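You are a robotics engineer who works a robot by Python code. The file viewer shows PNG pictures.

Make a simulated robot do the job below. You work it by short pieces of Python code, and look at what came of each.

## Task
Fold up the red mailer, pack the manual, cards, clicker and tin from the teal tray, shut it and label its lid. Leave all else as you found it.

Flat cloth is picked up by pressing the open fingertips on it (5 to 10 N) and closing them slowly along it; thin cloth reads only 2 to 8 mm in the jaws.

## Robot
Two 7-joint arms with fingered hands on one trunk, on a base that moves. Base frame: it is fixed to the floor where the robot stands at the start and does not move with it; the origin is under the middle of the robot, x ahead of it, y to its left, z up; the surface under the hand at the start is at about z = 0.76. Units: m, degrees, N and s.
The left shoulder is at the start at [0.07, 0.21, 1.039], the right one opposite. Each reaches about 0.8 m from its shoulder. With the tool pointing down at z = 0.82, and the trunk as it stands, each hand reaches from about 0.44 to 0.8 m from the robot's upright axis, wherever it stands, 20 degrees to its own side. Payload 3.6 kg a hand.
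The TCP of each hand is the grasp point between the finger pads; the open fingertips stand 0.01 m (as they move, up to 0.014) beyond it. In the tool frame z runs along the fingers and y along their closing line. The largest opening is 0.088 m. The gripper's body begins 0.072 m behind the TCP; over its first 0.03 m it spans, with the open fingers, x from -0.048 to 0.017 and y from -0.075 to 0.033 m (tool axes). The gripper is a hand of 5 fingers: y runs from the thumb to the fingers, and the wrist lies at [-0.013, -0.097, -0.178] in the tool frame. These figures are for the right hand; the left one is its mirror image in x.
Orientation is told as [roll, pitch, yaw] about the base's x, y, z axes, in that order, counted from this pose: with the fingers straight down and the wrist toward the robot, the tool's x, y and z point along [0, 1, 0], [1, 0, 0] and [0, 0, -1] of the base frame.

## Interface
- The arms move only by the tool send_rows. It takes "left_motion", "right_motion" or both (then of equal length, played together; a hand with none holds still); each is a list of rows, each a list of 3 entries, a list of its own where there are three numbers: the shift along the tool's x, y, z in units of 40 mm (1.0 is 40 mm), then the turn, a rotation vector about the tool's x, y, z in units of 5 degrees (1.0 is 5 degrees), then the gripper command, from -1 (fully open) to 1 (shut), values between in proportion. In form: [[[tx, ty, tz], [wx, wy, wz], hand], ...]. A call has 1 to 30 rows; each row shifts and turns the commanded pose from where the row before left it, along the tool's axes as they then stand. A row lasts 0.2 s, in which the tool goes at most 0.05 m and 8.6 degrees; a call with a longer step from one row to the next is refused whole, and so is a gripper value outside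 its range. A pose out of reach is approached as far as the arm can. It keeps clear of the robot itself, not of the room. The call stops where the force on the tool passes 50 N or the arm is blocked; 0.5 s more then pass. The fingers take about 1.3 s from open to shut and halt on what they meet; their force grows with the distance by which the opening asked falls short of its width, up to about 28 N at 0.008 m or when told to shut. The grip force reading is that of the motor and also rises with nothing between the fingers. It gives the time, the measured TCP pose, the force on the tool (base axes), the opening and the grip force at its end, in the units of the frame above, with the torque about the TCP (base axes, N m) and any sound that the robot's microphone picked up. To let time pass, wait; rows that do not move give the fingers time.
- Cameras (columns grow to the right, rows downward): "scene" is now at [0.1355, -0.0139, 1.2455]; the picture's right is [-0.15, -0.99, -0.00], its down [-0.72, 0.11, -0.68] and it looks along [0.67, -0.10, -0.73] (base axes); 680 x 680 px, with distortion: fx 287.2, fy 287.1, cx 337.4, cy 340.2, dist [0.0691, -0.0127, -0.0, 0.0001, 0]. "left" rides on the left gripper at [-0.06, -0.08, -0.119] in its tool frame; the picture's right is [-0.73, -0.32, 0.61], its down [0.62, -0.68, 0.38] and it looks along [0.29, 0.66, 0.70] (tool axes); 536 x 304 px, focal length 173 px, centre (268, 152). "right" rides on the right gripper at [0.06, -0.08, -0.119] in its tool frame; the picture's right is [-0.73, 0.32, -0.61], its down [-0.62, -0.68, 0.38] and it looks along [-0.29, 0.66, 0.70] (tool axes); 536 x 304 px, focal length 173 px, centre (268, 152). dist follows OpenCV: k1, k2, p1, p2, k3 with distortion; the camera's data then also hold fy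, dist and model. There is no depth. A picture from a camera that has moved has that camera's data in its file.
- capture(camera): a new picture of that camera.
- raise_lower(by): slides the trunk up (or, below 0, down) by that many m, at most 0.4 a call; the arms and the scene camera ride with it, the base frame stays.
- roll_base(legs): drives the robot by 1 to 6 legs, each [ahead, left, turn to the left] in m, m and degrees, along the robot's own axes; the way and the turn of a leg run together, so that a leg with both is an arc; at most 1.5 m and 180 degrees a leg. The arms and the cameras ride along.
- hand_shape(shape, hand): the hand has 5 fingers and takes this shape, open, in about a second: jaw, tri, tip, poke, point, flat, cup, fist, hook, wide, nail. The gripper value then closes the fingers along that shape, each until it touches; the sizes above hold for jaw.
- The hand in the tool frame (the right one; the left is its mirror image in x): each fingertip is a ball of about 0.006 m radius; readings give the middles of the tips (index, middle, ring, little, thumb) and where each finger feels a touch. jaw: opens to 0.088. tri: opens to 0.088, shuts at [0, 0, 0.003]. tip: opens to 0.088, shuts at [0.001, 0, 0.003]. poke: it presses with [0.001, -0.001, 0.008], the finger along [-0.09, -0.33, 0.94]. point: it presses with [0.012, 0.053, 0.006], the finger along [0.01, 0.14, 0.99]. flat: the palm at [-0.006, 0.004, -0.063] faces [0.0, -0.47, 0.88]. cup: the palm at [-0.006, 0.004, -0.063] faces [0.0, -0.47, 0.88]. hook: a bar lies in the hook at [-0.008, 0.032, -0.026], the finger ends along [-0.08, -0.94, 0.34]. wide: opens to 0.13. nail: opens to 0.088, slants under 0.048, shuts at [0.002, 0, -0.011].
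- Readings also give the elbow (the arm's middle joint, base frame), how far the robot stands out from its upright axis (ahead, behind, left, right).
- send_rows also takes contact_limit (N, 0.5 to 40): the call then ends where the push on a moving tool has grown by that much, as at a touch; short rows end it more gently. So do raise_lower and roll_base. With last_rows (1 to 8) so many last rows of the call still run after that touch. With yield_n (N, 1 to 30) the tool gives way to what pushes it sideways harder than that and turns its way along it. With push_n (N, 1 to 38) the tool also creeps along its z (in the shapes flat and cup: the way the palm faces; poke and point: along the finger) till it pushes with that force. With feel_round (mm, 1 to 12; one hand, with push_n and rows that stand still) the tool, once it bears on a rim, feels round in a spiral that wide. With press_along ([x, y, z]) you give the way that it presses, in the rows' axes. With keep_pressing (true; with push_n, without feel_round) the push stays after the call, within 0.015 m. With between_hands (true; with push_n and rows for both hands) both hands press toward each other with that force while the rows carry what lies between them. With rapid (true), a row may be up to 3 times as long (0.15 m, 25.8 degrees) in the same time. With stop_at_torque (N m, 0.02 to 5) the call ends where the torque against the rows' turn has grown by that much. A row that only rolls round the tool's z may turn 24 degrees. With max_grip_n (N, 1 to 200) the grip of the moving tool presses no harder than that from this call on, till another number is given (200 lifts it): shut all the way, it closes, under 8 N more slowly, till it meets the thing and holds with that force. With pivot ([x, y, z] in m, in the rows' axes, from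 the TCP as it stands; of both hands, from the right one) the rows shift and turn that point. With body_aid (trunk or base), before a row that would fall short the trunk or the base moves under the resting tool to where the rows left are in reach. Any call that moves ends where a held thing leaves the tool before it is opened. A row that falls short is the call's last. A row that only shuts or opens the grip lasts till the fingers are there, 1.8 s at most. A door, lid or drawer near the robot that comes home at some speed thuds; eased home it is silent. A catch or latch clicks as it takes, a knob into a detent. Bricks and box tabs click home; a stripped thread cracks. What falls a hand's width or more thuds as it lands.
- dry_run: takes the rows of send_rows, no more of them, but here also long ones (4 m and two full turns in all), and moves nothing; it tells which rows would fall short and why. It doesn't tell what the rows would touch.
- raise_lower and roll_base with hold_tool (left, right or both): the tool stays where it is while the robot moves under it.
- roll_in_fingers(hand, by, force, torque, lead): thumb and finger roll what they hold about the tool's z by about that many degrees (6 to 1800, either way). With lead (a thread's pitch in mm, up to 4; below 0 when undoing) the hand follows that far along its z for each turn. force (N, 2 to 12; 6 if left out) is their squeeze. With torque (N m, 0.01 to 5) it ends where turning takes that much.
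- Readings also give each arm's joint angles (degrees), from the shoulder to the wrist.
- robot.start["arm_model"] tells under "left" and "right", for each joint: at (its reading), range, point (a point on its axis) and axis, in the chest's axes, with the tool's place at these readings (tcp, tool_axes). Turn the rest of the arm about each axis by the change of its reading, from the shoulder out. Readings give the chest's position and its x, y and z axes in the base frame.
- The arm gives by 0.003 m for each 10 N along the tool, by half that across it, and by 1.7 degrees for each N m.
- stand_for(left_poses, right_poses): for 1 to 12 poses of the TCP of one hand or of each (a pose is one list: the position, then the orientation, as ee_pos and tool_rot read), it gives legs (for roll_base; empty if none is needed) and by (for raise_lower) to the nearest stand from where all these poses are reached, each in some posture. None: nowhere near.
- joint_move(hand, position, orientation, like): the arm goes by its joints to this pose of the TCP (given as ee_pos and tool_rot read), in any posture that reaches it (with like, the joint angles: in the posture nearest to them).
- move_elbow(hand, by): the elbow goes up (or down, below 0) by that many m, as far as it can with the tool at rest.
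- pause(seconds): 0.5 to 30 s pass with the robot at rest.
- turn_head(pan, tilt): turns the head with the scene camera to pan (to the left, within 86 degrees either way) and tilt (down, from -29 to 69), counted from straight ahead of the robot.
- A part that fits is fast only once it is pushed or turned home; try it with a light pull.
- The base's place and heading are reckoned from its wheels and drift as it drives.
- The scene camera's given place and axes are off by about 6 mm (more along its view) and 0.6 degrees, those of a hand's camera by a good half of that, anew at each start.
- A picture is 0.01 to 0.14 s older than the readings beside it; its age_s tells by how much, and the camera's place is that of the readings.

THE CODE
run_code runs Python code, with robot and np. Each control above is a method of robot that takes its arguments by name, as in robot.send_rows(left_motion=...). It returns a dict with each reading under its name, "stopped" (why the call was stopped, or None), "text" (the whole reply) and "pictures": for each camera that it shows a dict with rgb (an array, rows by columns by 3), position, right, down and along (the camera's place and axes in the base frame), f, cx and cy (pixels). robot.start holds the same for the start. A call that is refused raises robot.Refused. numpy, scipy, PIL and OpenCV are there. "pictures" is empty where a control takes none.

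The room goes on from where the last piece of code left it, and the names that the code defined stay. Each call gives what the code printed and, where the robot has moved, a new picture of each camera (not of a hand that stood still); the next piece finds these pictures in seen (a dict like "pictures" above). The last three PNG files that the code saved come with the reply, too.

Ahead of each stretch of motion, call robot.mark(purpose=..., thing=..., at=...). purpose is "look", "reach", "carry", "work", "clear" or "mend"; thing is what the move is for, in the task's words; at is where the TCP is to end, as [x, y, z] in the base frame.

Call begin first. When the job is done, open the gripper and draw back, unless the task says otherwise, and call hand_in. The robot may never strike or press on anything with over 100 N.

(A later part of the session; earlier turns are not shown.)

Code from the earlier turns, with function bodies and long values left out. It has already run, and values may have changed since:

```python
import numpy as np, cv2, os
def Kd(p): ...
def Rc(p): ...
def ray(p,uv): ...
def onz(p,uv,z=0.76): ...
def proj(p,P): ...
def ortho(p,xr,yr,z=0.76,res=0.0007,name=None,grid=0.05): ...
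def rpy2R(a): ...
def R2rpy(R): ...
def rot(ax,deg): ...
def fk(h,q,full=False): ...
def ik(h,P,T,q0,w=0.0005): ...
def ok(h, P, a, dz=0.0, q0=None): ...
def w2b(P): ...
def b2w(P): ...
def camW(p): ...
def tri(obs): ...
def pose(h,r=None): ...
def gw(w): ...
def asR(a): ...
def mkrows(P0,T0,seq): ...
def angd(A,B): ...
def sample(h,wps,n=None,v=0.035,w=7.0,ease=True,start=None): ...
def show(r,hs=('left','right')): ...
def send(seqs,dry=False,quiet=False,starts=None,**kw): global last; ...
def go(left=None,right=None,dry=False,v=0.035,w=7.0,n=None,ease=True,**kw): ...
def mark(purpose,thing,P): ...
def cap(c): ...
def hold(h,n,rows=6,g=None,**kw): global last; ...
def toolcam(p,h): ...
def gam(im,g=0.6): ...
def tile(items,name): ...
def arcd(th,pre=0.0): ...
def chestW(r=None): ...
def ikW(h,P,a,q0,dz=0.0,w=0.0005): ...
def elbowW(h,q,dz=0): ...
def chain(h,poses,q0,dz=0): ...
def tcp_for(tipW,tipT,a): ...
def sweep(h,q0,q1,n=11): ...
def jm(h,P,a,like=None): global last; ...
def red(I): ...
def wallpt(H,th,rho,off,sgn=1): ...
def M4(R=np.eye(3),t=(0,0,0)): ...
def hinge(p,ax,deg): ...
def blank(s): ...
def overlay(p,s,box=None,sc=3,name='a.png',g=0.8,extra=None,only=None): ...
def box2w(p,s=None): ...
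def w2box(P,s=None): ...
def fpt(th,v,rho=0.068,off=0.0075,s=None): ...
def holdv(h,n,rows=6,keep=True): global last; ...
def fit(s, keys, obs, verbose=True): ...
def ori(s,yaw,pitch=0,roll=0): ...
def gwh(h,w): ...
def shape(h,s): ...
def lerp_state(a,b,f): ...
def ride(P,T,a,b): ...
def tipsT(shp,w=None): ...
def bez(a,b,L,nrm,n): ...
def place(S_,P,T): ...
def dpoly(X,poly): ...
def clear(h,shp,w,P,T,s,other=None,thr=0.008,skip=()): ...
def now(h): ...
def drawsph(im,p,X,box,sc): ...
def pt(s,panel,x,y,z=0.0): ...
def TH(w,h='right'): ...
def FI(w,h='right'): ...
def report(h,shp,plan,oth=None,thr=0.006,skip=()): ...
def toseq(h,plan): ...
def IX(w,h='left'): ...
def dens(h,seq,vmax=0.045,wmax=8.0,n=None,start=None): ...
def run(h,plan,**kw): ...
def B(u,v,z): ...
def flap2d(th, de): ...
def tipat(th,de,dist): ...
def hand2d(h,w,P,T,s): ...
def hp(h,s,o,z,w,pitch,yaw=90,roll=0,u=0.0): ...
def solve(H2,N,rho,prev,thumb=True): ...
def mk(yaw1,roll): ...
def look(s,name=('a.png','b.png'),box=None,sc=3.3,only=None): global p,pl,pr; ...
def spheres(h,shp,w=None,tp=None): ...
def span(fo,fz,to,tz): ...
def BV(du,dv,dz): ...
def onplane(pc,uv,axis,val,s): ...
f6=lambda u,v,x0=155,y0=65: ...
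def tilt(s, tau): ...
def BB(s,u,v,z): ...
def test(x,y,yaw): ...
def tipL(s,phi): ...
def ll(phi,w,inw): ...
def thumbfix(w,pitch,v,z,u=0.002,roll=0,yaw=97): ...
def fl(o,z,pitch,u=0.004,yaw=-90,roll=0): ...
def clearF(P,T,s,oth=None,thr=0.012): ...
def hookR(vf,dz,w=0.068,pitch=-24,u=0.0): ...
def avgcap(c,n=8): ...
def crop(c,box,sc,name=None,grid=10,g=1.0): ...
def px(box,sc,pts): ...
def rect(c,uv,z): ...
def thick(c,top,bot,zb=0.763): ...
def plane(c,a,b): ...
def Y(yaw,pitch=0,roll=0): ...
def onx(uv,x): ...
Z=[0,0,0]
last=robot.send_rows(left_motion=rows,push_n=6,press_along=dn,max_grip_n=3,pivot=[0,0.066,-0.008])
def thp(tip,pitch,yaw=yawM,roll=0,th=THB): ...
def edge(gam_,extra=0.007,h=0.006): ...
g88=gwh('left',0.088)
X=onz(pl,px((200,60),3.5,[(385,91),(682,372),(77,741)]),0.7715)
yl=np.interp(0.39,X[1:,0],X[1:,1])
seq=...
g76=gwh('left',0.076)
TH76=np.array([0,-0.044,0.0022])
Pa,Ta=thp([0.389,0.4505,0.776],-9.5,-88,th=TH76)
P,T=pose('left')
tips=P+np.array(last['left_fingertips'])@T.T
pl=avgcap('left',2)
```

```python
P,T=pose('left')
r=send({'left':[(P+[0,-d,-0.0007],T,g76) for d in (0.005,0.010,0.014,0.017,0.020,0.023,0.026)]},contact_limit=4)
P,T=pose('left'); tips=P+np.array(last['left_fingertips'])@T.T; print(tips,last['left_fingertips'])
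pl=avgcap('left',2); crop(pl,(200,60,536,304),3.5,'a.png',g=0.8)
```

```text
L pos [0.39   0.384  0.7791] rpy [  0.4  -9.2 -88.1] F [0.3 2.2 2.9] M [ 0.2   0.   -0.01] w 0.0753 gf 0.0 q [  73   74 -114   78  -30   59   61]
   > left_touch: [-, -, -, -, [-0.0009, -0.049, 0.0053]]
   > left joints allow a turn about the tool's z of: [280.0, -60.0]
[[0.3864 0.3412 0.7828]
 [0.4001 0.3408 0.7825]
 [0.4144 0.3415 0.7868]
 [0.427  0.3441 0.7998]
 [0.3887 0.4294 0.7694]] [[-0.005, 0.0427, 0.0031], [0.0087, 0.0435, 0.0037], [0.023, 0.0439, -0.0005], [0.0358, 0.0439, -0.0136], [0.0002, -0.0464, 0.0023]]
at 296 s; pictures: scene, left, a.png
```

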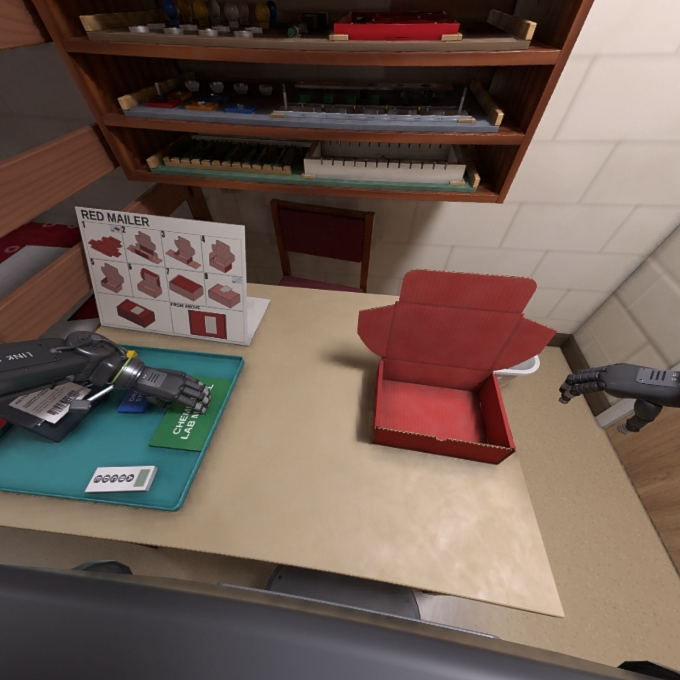

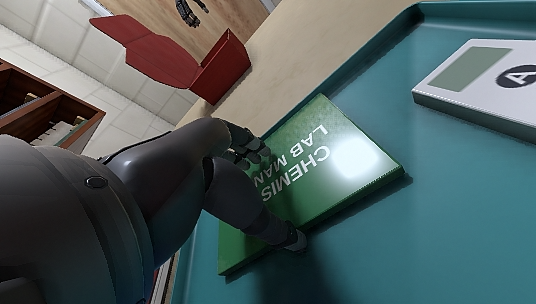

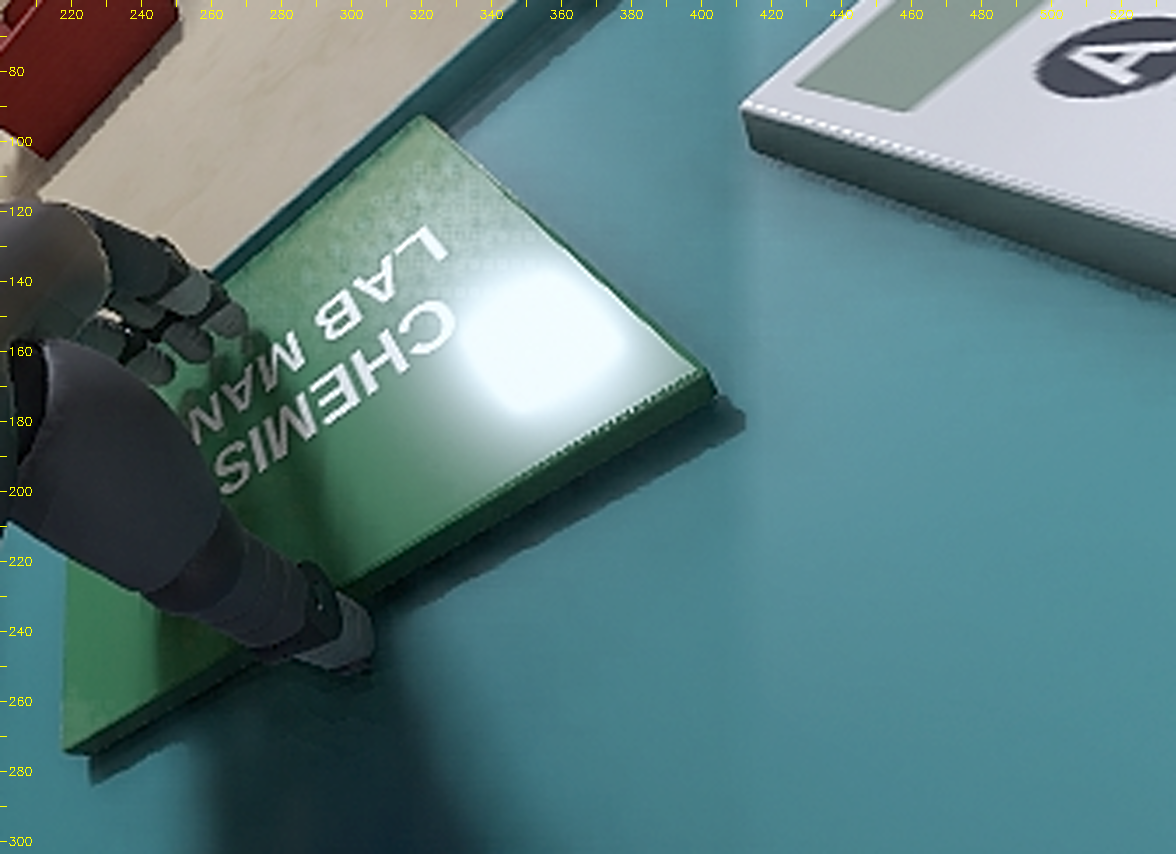

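```python
X=onz(pl,px((200,60),3.5,[(421,115),(703,368),(64,748)]),0.7715); print(X)
print('rim top',onz(pl,px((200,60),3.5,[(215,268),(507,0)]),0.776),'clicker',onz(pl,px((200,60),3.5,[(740,103)]),0.775))
P,T=pose('left')
pa=[float(x) for x in T.T@np.array([0,-1.,0])]
sh=[float(x) for x in T.T@np.array([0,0,0.0006])/0.04]
last=robot.send_rows(left_motion=[[sh,Z,g76],[sh,Z,g76]]+[[Z,Z,g76]]*5,push_n=4,press_along=pa)
show(last,('left',))
P,T=pose('left'); tips=P+np.array(last['left_fingertips'])@T.T; print(tips,last['left_fingertips'])
pl=avgcap('left',2); crop(pl,(200,60,536,304),3.5,'a.png',g=0.8)
```

```text
[[0.3073 0.3127 0.7715]
 [0.308  0.4236 0.7715]
 [0.4731 0.4226 0.7715]]
rim top [[0.3886 0.3071 0.776 ]
 [0.2699 0.3038 0.776 ]] clicker [[0.2698 0.3856 0.775 ]]
L pos [0.3909 0.3839 0.7801] rpy [  0.4  -9.4 -88.2] F [0.1 3.7 0. ] M [ 0.04 -0.03 -0.03] w 0.0759 gf 0.0 q [  73   74 -114   78  -30   59   61]
   > left_mean force: [-0.05, 4.28, 0.44]
   > left_touch: [-, -, -, -, [-0.0007, -0.0412, 0.0014]]
   > right_mean force: [0.09, -0.07, -0.1]
   > left joints allow a turn about the tool's z of: [270.0, -60.0]
[[0.3873 0.3411 0.784 ]
 [0.401  0.3406 0.7836]
 [0.4153 0.3414 0.7879]
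 [0.4279 0.3439 0.8009]
 [0.3896 0.4286 0.77  ]] [[-0.005, 0.0427, 0.0031], [0.0087, 0.0435, 0.0037], [0.023, 0.0439, -0.0005], [0.0358, 0.0439, -0.0136], [0.0, -0.0458, 0.0027]]
at 298 s; pictures: scene, a.png
```

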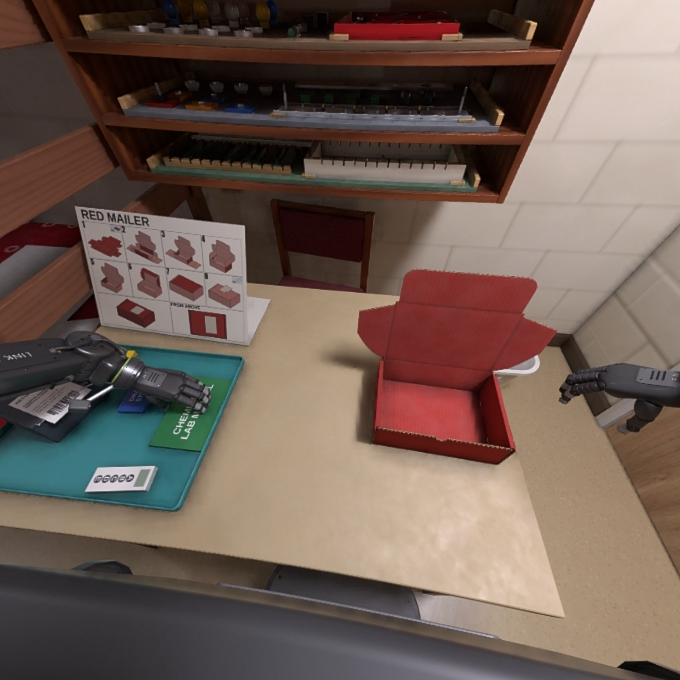

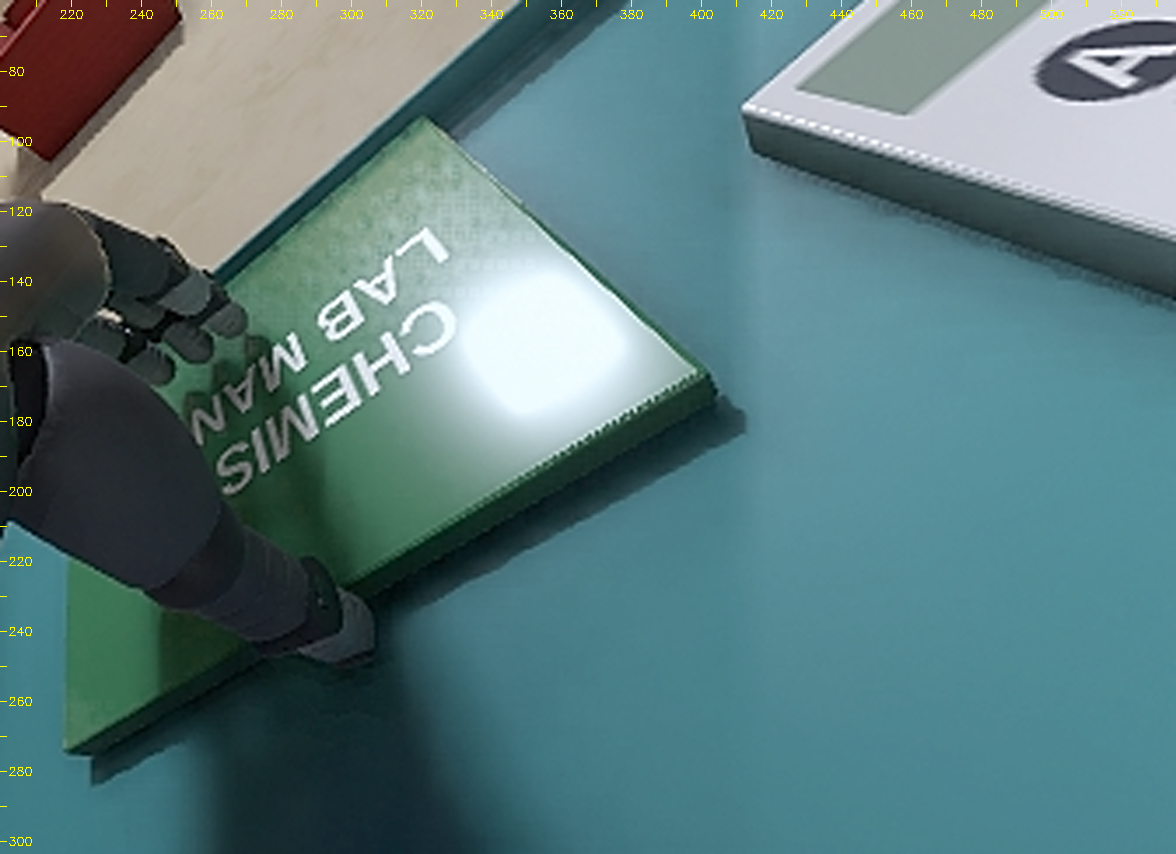

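```python
Wm,tm,rb,h0=0.114,0.010,0.0055,0.0065
def ballpos(gd,rel=None):
    g=np.radians(gd); rel=g if rel is None else np.radians(rel)
    hh=h0-rb*rel
    return np.array([0,tm*np.sin(g)+(Wm+rb)*np.cos(g)-hh*np.sin(g),(Wm+rb)*np.sin(g)+hh*np.cos(g)])
P,T=pose('left'); P_0=P.copy(); T_0=T.copy(); B_0=P+T@np.array(last['left_fingertips'][4])
mark('work','manual',P+ballpos(25)-ballpos(0))
pa=[float(x) for x in T.T@np.array([0,-1.,0])]
seq=[(P+ballpos(g_)-ballpos(0),T,g76) for g_ in (1,2.5,5,8,11.5,15,18.5,22,25)]
r=send({'left':seq},push_n=4.5,press_along=pa)
P,T=pose('left'); tips=P+np.array(last['left_fingertips'])@T.T; print(tips[4],'model',B_0+ballpos(25)-ballpos(0))
pl=avgcap('left',2); crop(pl,(200,60,536,304),3.5,'a.png',g=0.8)
```

```text
L pos [0.3915 0.3768 0.8292] rpy [  0.4  -9.4 -88.2] F [-0.1  2.3  0.6] M [0.05 0.01 0.  ] w 0.0725 gf 0.0 q [  80   79 -112   86  -36   62   70]
   > left_touch: [-, -, -, -, [-0.0008, -0.0382, 0.0043]]
   > left joints allow a turn about the tool's z of: [270.0, -50.0]
[0.3888 0.4172 0.8196] model [0.3896 0.4199 0.8177]
at 300 s; pictures: scene, left, a.png
```

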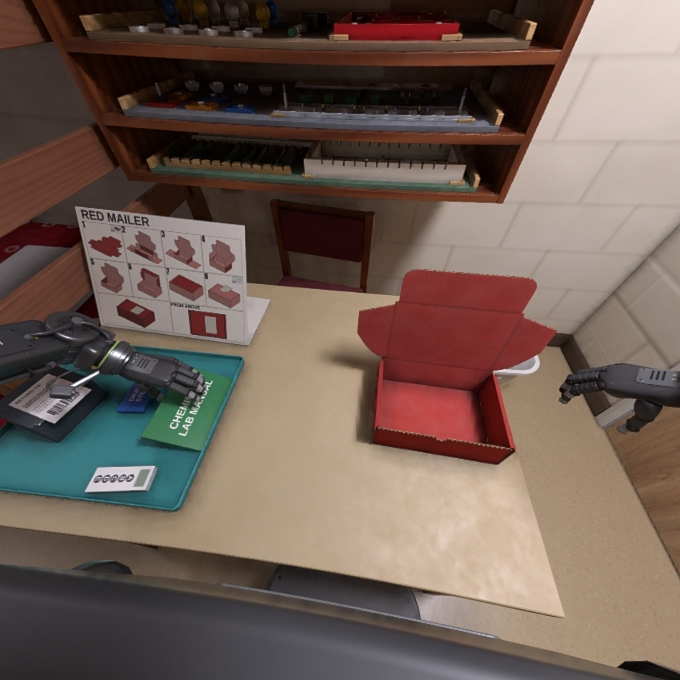

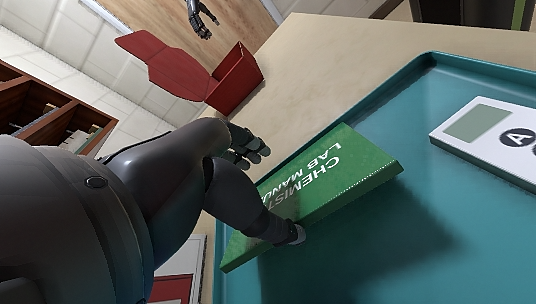

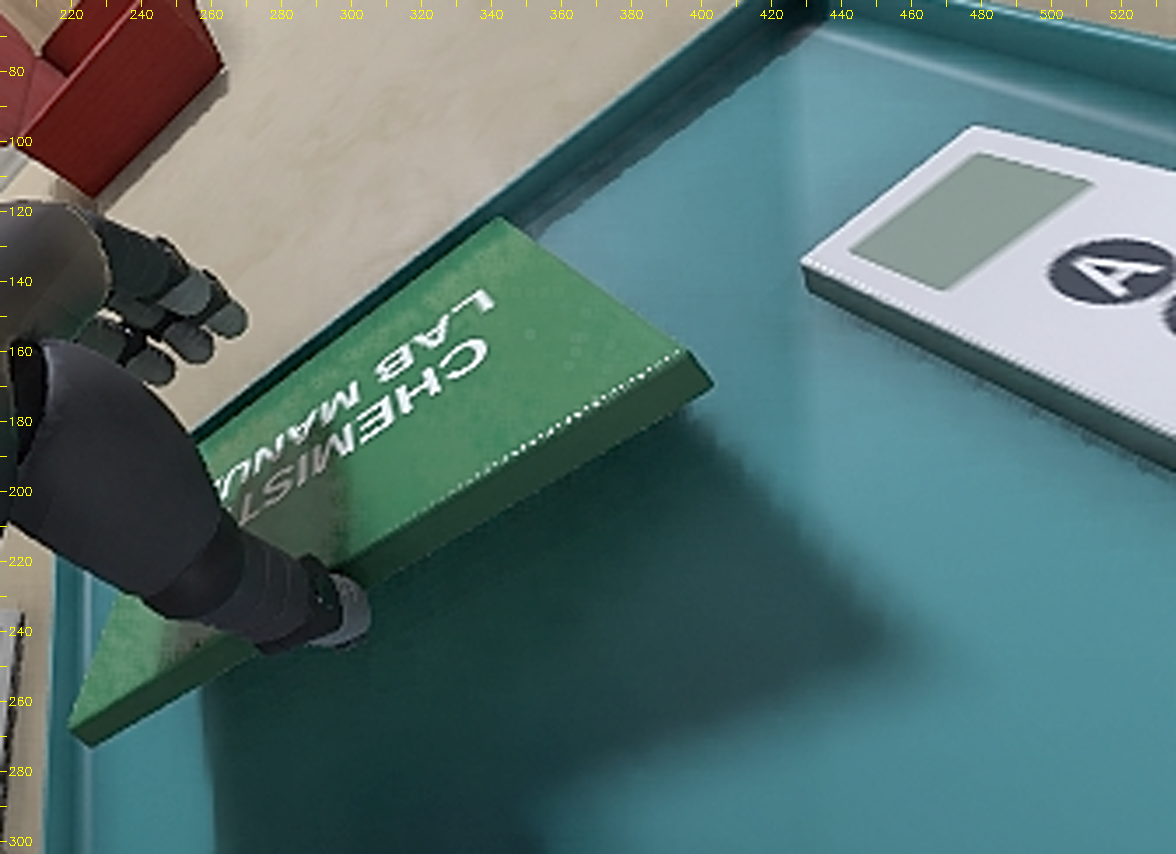

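```python
def scoop(steps,g0,rel0,push,gdir,pdir):
    P,T=pose('left'); th=np.array(last['left_fingertips'][4]); Bc=P+T@th; p0=R2rpy(T)
    pit0=np.degrees(np.arcsin(-T[2,1]))
    seq=[]
    for gd,pit in steps:
        Tn=rot([1,0,0],pit-pit0)@T
        rel=rel0+(gd-g0)-(pit-pit0)
        seq.append((Bc+ballpos(gd,min(rel,75))-ballpos(g0,min(rel0,75))-Tn@th,Tn,g76))
    Tm=rot([1,0,0],pdir-pit0)@T
    pa=[float(x) for x in Tm.T@np.array([0,-np.cos(np.radians(gdir)),-np.sin(np.radians(gdir))])]
    return seq,pa
seq,pa=scoop([(27,-10),(30,-11),(33.5,-13),(37,-15),(40.5,-17),(44,-19),(47,-21),(50,-22.5)],25,25,4.5,38,-16)
print([np.round(R2rpy(s[1]),1) for s in seq[::3]],pa,[np.round(s[0],3) for s in seq[::3]])
assert abs(R2rpy(seq[-1][1])[1]+22.5)<2
mark('work','manual',seq[-1][0])
r=send({'left':seq},push_n=4.5,press_along=pa)
P,T=pose('left'); tips=P+np.array(last['left_fingertips'])@T.T; print(tips[4],'model',B_0+ballpos(50,63)-ballpos(0),last['left_fingertips'][4])
pl=avgcap('left',2); crop(pl,(200,60,536,304),3.5,'a.png',g=0.8)
```

```text
[array([  0.4, -10. , -88.2]), array([  0.2, -15. , -88.2]), array([  0. , -21. , -88.1])] [-0.02801229117771888, 0.5874386281826237, 0.8087837595191258] [array([0.392, 0.375, 0.833]), array([0.392, 0.367, 0.853]), array([0.392, 0.357, 0.871])]
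L pos [0.3899 0.3459 0.8697] rpy [  0.1 -22.4 -88.2] F [ 0.5 -0.3 -0.3] M [ 0.    0.01 -0.01] w 0.0748 gf 0.1 q [  78   80 -109   87  -24   68   66]
   > left joints allow a turn about the tool's z of: [20.0, -60.0]
[0.3882 0.3863 0.8511] model [0.3896 0.3932 0.8553] [-0.0004, -0.0445, 0.0018]
at 302 s; pictures: scene, left, a.png
```

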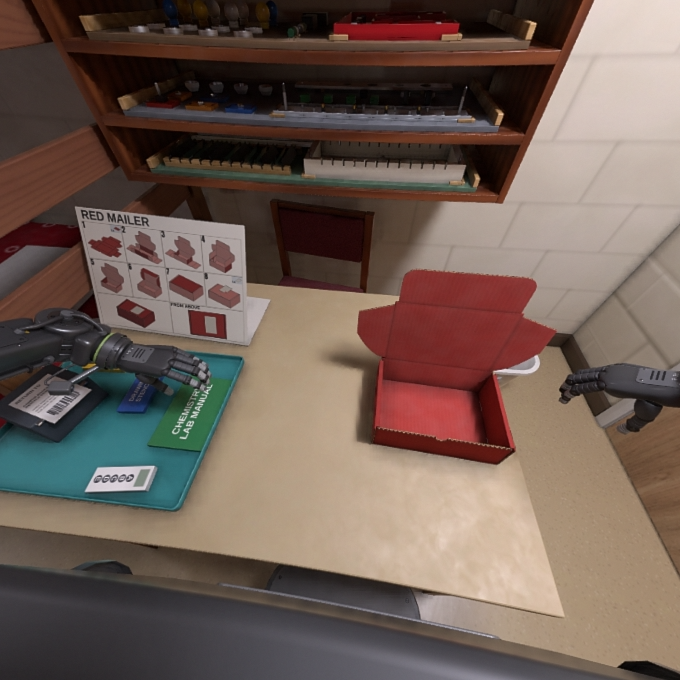

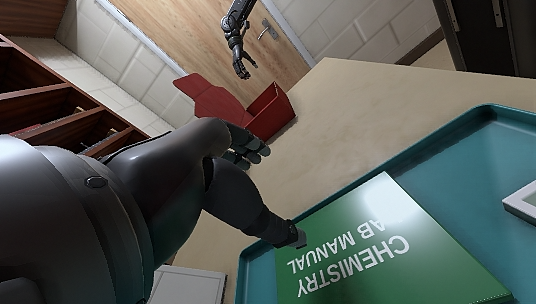

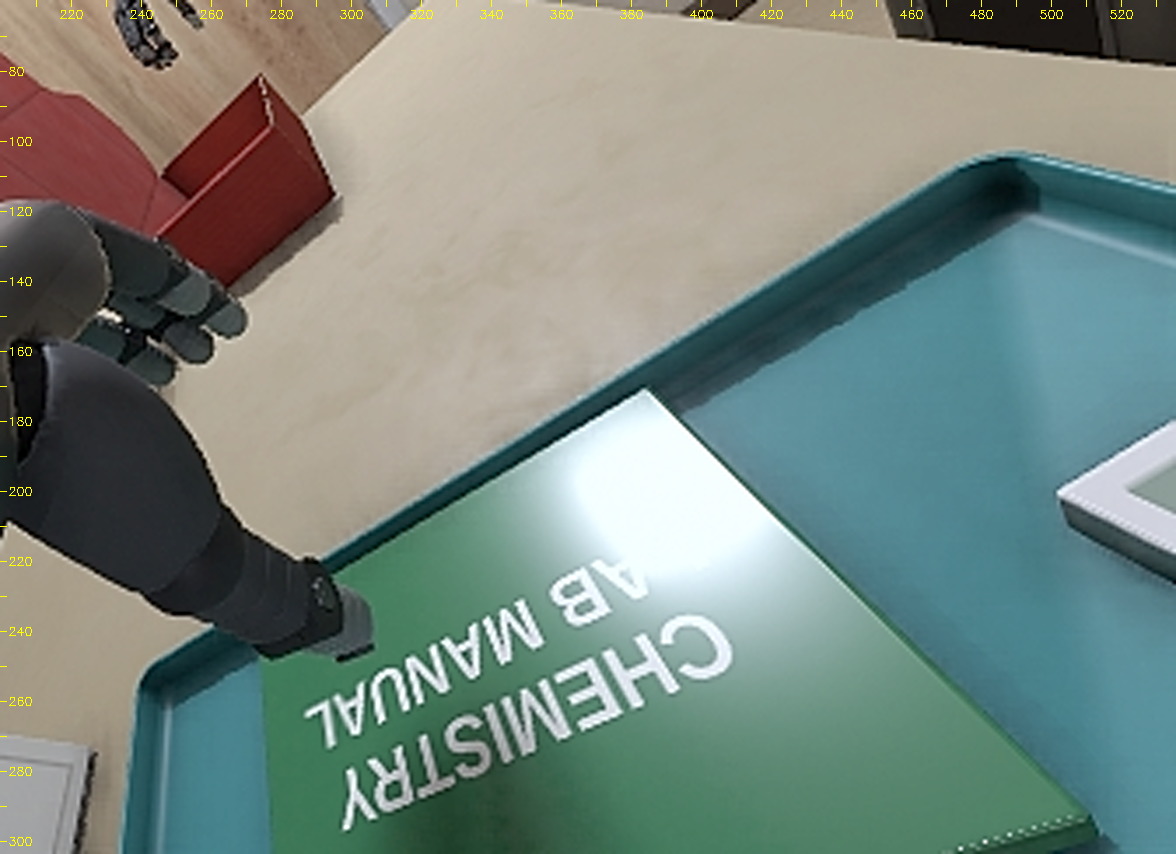

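```python
sc=avgcap('scene',4)
X=onz(pl,px((200,60),3.5,[(646,388),(1092,816)]),0.7715); print(X)
TH76=np.array([0,-0.044,0.002])
P,T=pose('left')
Pa,Ta=thp([0.390,0.4345,0.7745],-7.7,-89,th=TH76)
mark('mend','manual',Pa+[0,-0.006,-0.005])
r=go(left=[(Pa+[0,-0.004,0.03],Y(-89,-11),g76),(Pa,Ta,g76)],v=0.025)
P,T=pose('left')
if not r['stopped']:
    r=send({'left':[(P+[0,0,-d],T,g76) for d in (0.003,0.0045,0.0055)]},contact_limit=3)
P,T=pose('left'); tips=P+np.array(last['left_fingertips'])@T.T; print(tips,last['left_fingertips'])
pl=avgcap('left',2); crop(pl,(200,60,536,304),3.5,'a.png',g=0.8)
```

```text
[[0.307  0.3133 0.7715]
 [0.3072 0.4257 0.7715]]
L pos [0.3901 0.3913 0.7826] rpy [ -0.2  -7.9 -88.8] F [0.5 0.  0.1] M [ 0.02  0.03 -0.01] w 0.0748 gf 0.0 q [  72   74 -111   78  -33   61   63]
   > left joints allow a turn about the tool's z of: [270.0, -60.0]
STOPPED: stopped in row 3 (left hand): the force on the tool changed by as much as was asked; the commanded pose now lies on the row's line, as far along as the tool got
L pos [0.3898 0.3901 0.7788] rpy [ -0.3  -7.9 -88.8] F [-0.5  1.   0. ] M [0.   0.02 0.02] w 0.0751 gf 0.2 q [  72   73 -111   77  -32   61   63]
   > left joints allow a turn about the tool's z of: [270.0, -60.0]
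   > stopped in row 3 (left hand): the force on the tool changed by as much as was asked; the commanded pose now lies on the row's line, as far along as the tool got
[[0.3863 0.3456 0.7822]
 [0.3994 0.3466 0.7811]
 [0.4138 0.3471 0.7852]
 [0.4266 0.3492 0.7981]
 [0.3897 0.4342 0.7703]] [[-0.0045, 0.0444, 0.0028], [0.0087, 0.0435, 0.0037], [0.023, 0.0439, -0.0005], [0.0358, 0.0439, -0.0136], [0.0008, -0.0449, 0.0023]]
at 305 s; pictures: scene, left, a.png
```

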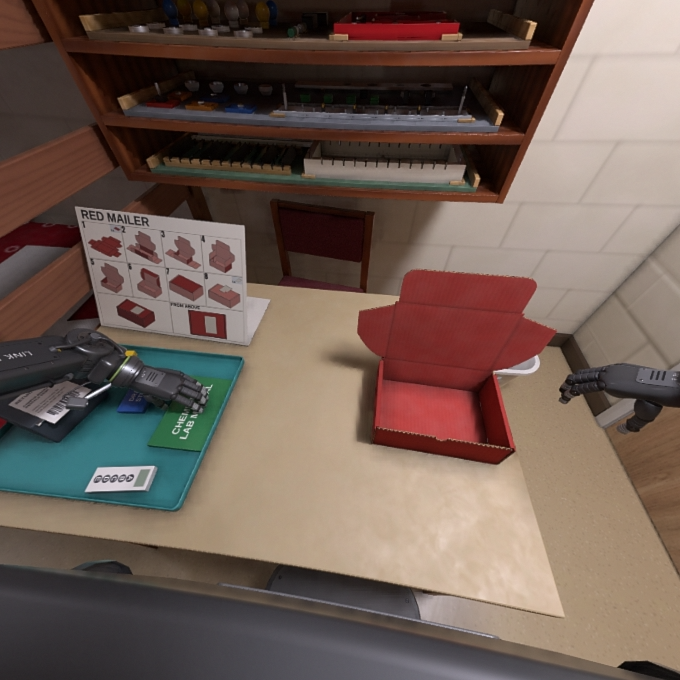

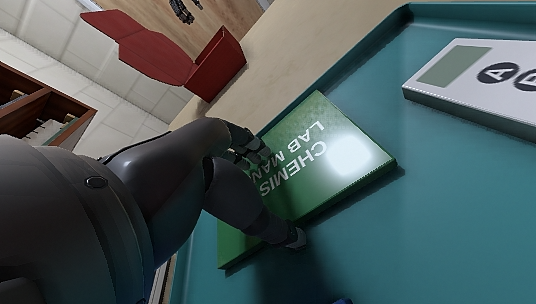

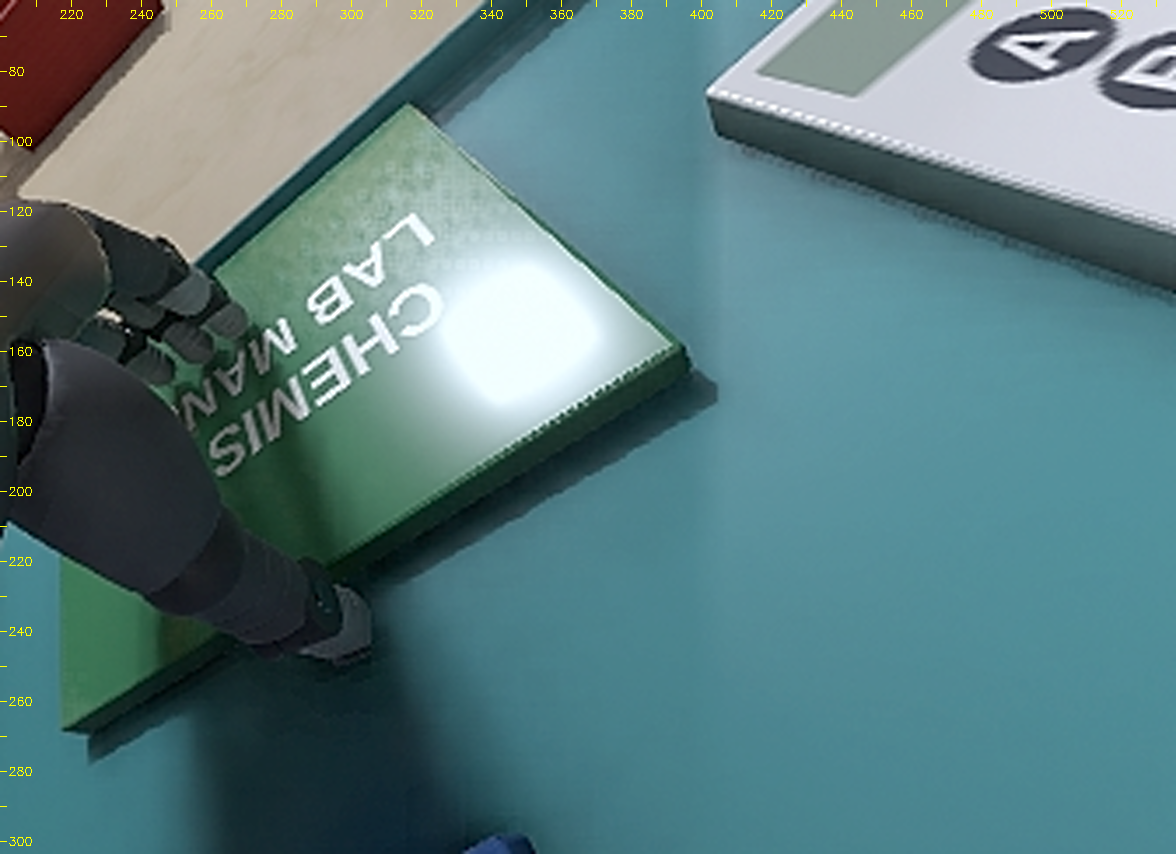

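```python
P,T=pose('left')
mark('work','manual',P+ballpos(25)-ballpos(0)+[0,-0.007,0])
pa=[float(x) for x in T.T@np.array([0,-1.,0])]
seq=[(P+[0,-0.003,-0.0005],T,g76),(P+[0,-0.006,-0.0007],T,g76)]+[(P+[0,-0.006,-0.0007],T,g76)]*3
r=send({'left':seq},push_n=7,press_along=pa,keep_pressing=True)
P,T=pose('left'); tips=P+np.array(last['left_fingertips'])@T.T; print(tips[4])
B_0=tips[4].copy()
tm=0.006
if tips[4][1]>0.4255:
    seq=[(P+ballpos(g_)-ballpos(0),T,g76) for g_ in (1,2.5,5,8,11,14,17,20,23,25,25)]
    r=send({'left':seq},push_n=7,press_along=pa,keep_pressing=True)
    P,T=pose('left'); tips=P+np.array(last['left_fingertips'])@T.T; print(tips[4],'model',B_0+ballpos(25)-ballpos(0),last['left_fingertips'][4])
pl=avgcap('left',2); crop(pl,(200,60,536,304),3.5,'a.png',g=0.8)
```

```text
L pos [0.3893 0.3801 0.7778] rpy [ -0.2  -7.8 -88.8] F [0.3 3.8 0.7] M [ 0.09  0.01 -0.02] w 0.0758 gf 0.1 q [  72   73 -111   79  -33   59   64]
   > left_mean force: [-0.13, 2.84, 1.29]
   > left_still pressing with: 7
   > left_touch: [-, -, -, -, [0.0002, -0.0433, 0.0003]]
   > right_mean force: [-0.07, 0.3, -0.02]
   > left joints allow a turn about the tool's z of: [280.0, -60.0]
[0.3883 0.4282 0.7695]
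L pos [0.3905 0.3746 0.8252] rpy [ -0.2  -7.5 -88.9] F [0.4 5.6 2.1] M [ 0.12  0.   -0.01] w 0.0748 gf 0.0 q [  78   78 -110   87  -39   62   73]
   > left_still pressing with: 7
   > left_touch: [-, -, -, -, [-0.0009, -0.0403, 0.0053]]
   > left joints allow a turn about the tool's z of: [280.0, -50.0]
[0.3897 0.4171 0.8162] model [0.3883 0.4178 0.8172] [0.0, -0.0433, 0.0034]
at 309 s; pictures: scene, left, a.png
```

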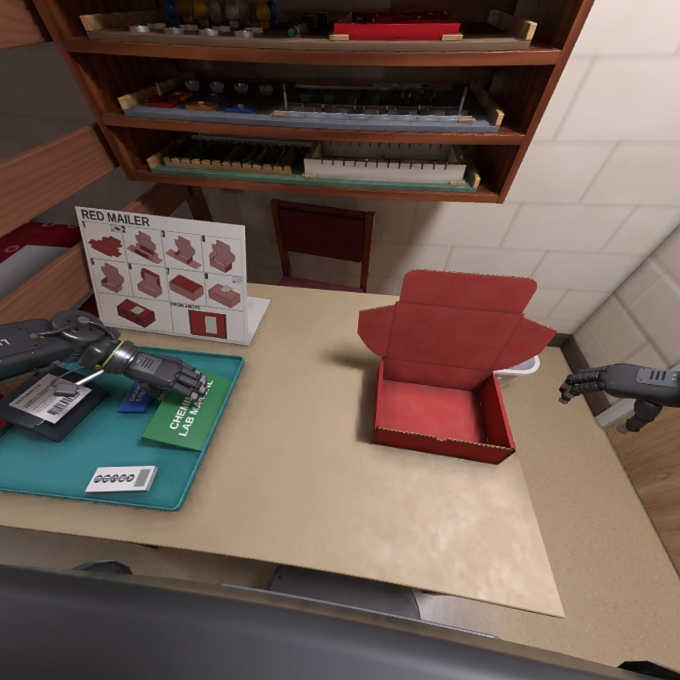

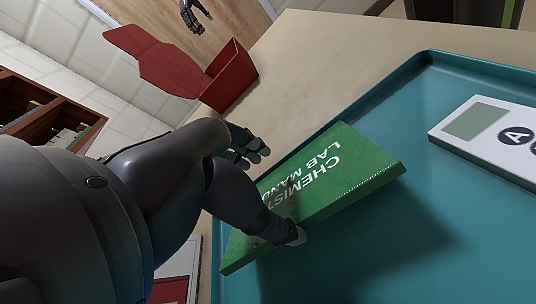

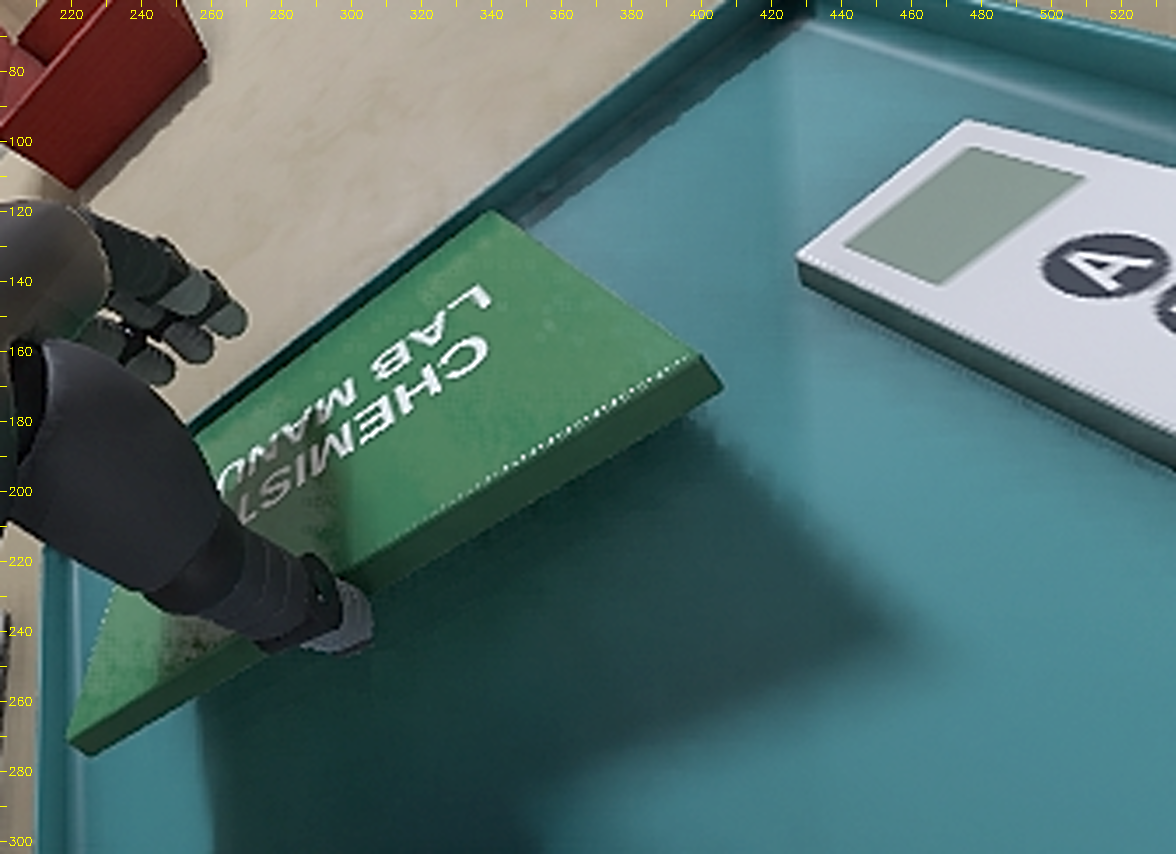

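```python
def edgepos(c,top,bot,gd):
    P,T=pose('left'); Bc=P+T@np.array(last['left_fingertips'][4]); g=np.radians(gd)
    er=np.array([0,np.cos(g),np.sin(g)]); nt=np.array([0,-np.sin(g),np.cos(g)]); C=Bc-rb*er; out=[]
    for ln in (top,bot):
        n,d=plane(c,*px((200,60),3.5,ln)); out.append((d-n@C)/(n@nt))
    return np.round(out,4)
print('top/bottom edge relative to contact',edgepos(pl,[(700,355),(66,738)],[(723,388),(91,757)],25))
P,T=pose('left'); pit=np.degrees(np.arcsin(-T[2,1])); print(pit)
seq,pa=scoop([(g_,pit) for g_ in (25.5,27,29,31,33,35,37,39,41,42,42)],25,25,8,33,pit)
mark('work','manual',seq[-1][0])
r=send({'left':seq},push_n=8,press_along=pa,keep_pressing=True)
P,T=pose('left'); tips=P+np.array(last['left_fingertips'])@T.T; print(tips[4],'model',B_0+ballpos(42)-ballpos(0),last['left_fingertips'][4])
pl=avgcap('left',2); crop(pl,(200,60,536,304),3.5,'a.png',g=0.8)
```

```text
top/bottom edge relative to contact [-0.0005 -0.0094]
-7.499999999999998
L pos [0.3911 0.3564 0.8529] rpy [ -0.2  -7.3 -88.7] F [-1.1  6.5  4.2] M [0.22 0.   0.03] w 0.0741 gf 0.0 q [  81   81 -108   93  -43   61   80]
   > left_still pressing with: 8
   > left_touch: [-, -, -, -, [-0.0001, -0.0417, 0.0047]]
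   > left joints allow a turn about the tool's z of: [70.0, -50.0]
[0.39   0.4004 0.8452] model [0.3883 0.3999 0.8448] [-0.0001, -0.0446, 0.002]
at 312 s; pictures: scene, left, a.png
```

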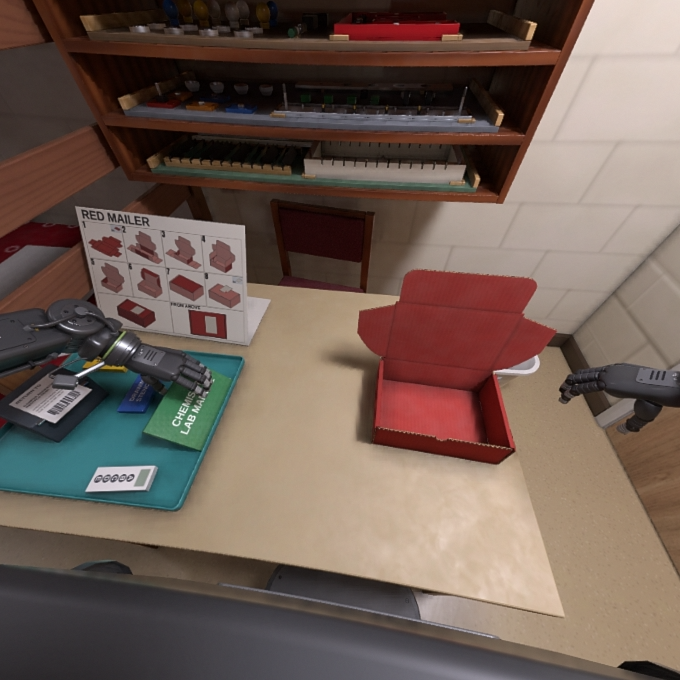

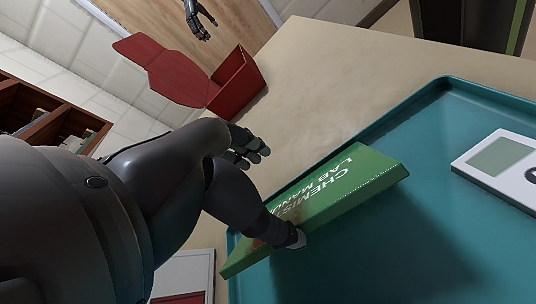

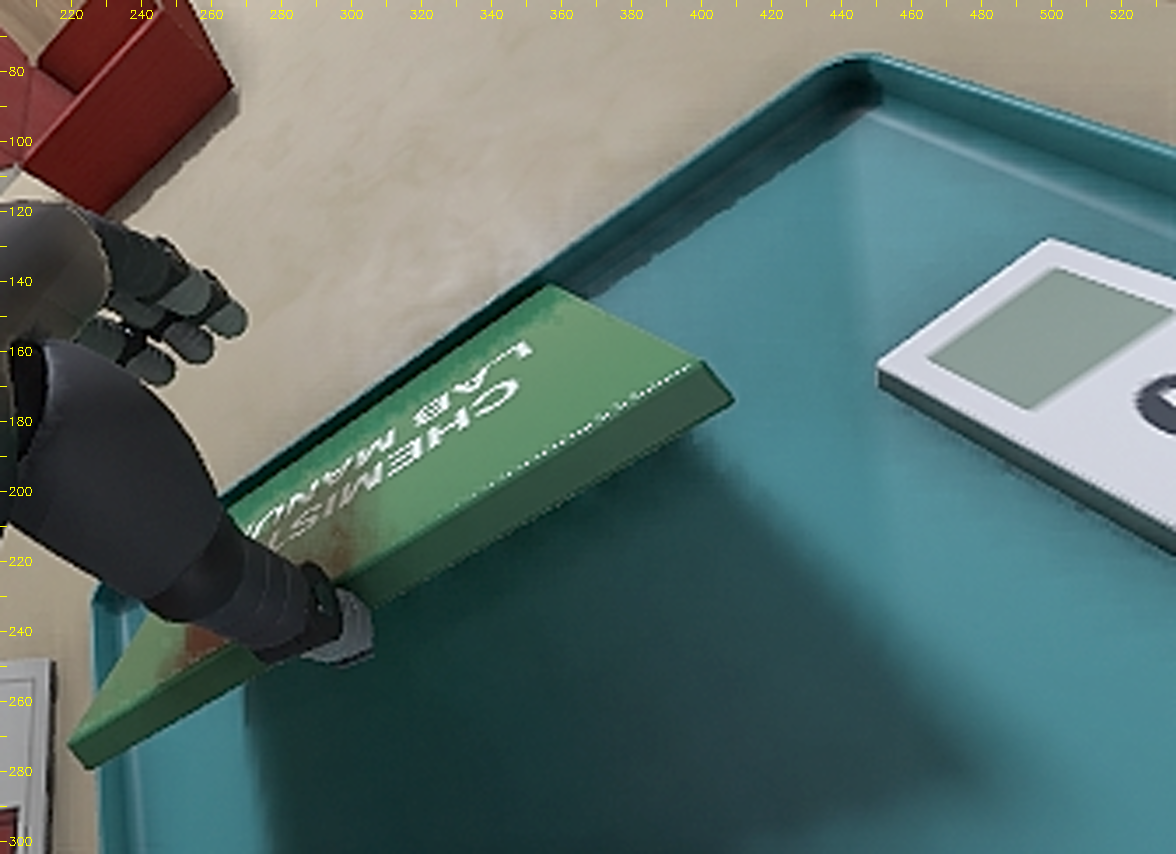

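```python
print('top/bottom edge relative to contact',edgepos(pl,[(703,361),(69,740)],[(734,400),(88,770)],42))
P,T=pose('left'); tips=P+np.array(last['left_fingertips'])@T.T
uv=proj(pl,tips); print((uv-[200,60]+0.5)*3.5)
tc=P+T@np.array([-0.0001,-0.0417,0.0047]); print((proj(pl,tc)-[200,60]+0.5)*3.5)
pl=avgcap('left',6); crop(pl,(250,200,330,270),12,'a.png',g=0.6)
sc=avgcap('scene',6); crop(sc,(120,340,240,460),9,'b.png',g=0.7)
print(proj(sc,tips))
```

```text
top/bottom edge relative to contact [ 0.001  -0.0078]
[[213.3999 308.2573]
 [185.5134 338.4403]
 [143.8282 361.0035]
 [ 83.7463 371.9164]
 [323.1429 606.8881]]
[[323.9761 594.1353]]
[[207.1098 391.3366]
 [209.6123 385.8928]
 [211.7115 378.8516]
 [211.3452 370.1258]
 [167.5287 388.0547]]
at 312 s; pictures: a.png, b.png
```

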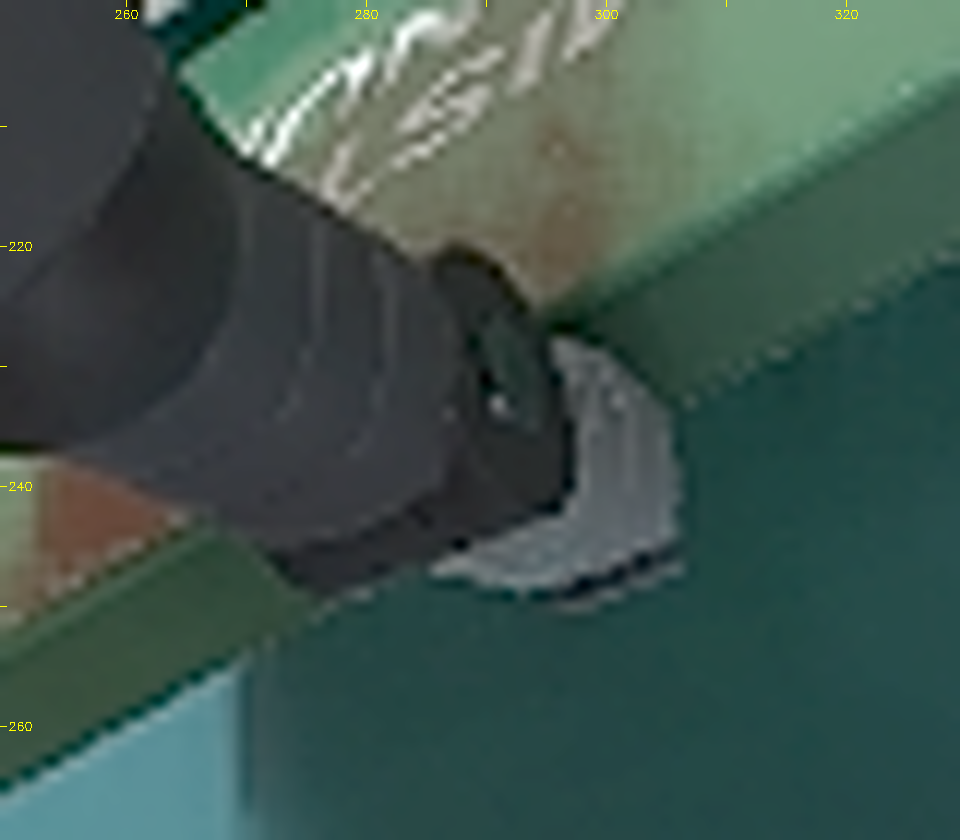

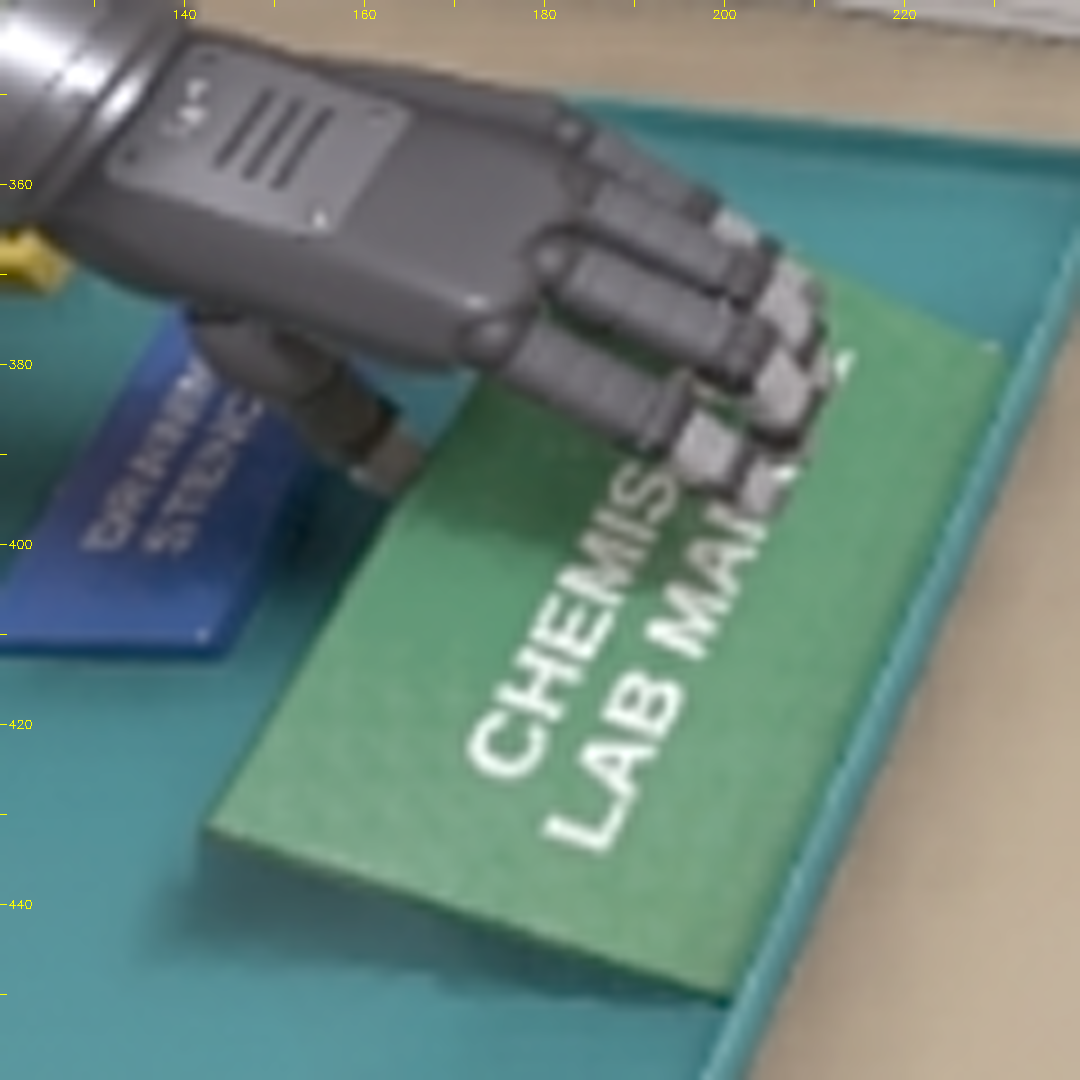

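```python
P,T=pose('left'); pit=np.degrees(np.arcsin(-T[2,1]))
n=11; f=np.r_[0.04,np.linspace(0.12,1,n-2),1]
seq,pa=scoop([(42+4*x,pit-14*x) for x in f],42,42,8,42,pit-7)
mark('work','manual',seq[-1][0])
r=send({'left':seq},push_n=8,press_along=pa,keep_pressing=True)
P,T=pose('left'); tips=P+np.array(last['left_fingertips'])@T.T; print(tips[4],'model',B_0+ballpos(46,60)-ballpos(0),last['left_fingertips'][4])
pl=avgcap('left',2); crop(pl,(200,60,536,304),3.5,'a.png',g=0.8)
```

```text
L pos [0.391  0.3538 0.8667] rpy [ -0.2 -21.1 -88.5] F [-0.6  9.2  5.9] M [0.45 0.04 0.01] w 0.0765 gf 0.0 q [  76   80 -106   85  -26   69   67]
   > left_still pressing with: 8
   > left_touch: [-, -, -, -, [-0.0001, -0.0475, 0.0046]]
   > left joints allow a turn about the tool's z of: [20.0, -60.0]
[0.3892 0.3983 0.8476] model [0.3883 0.3955 0.8495] [-0.0007, -0.0484, 0.0018]
at 315 s; pictures: scene, left, a.png
```

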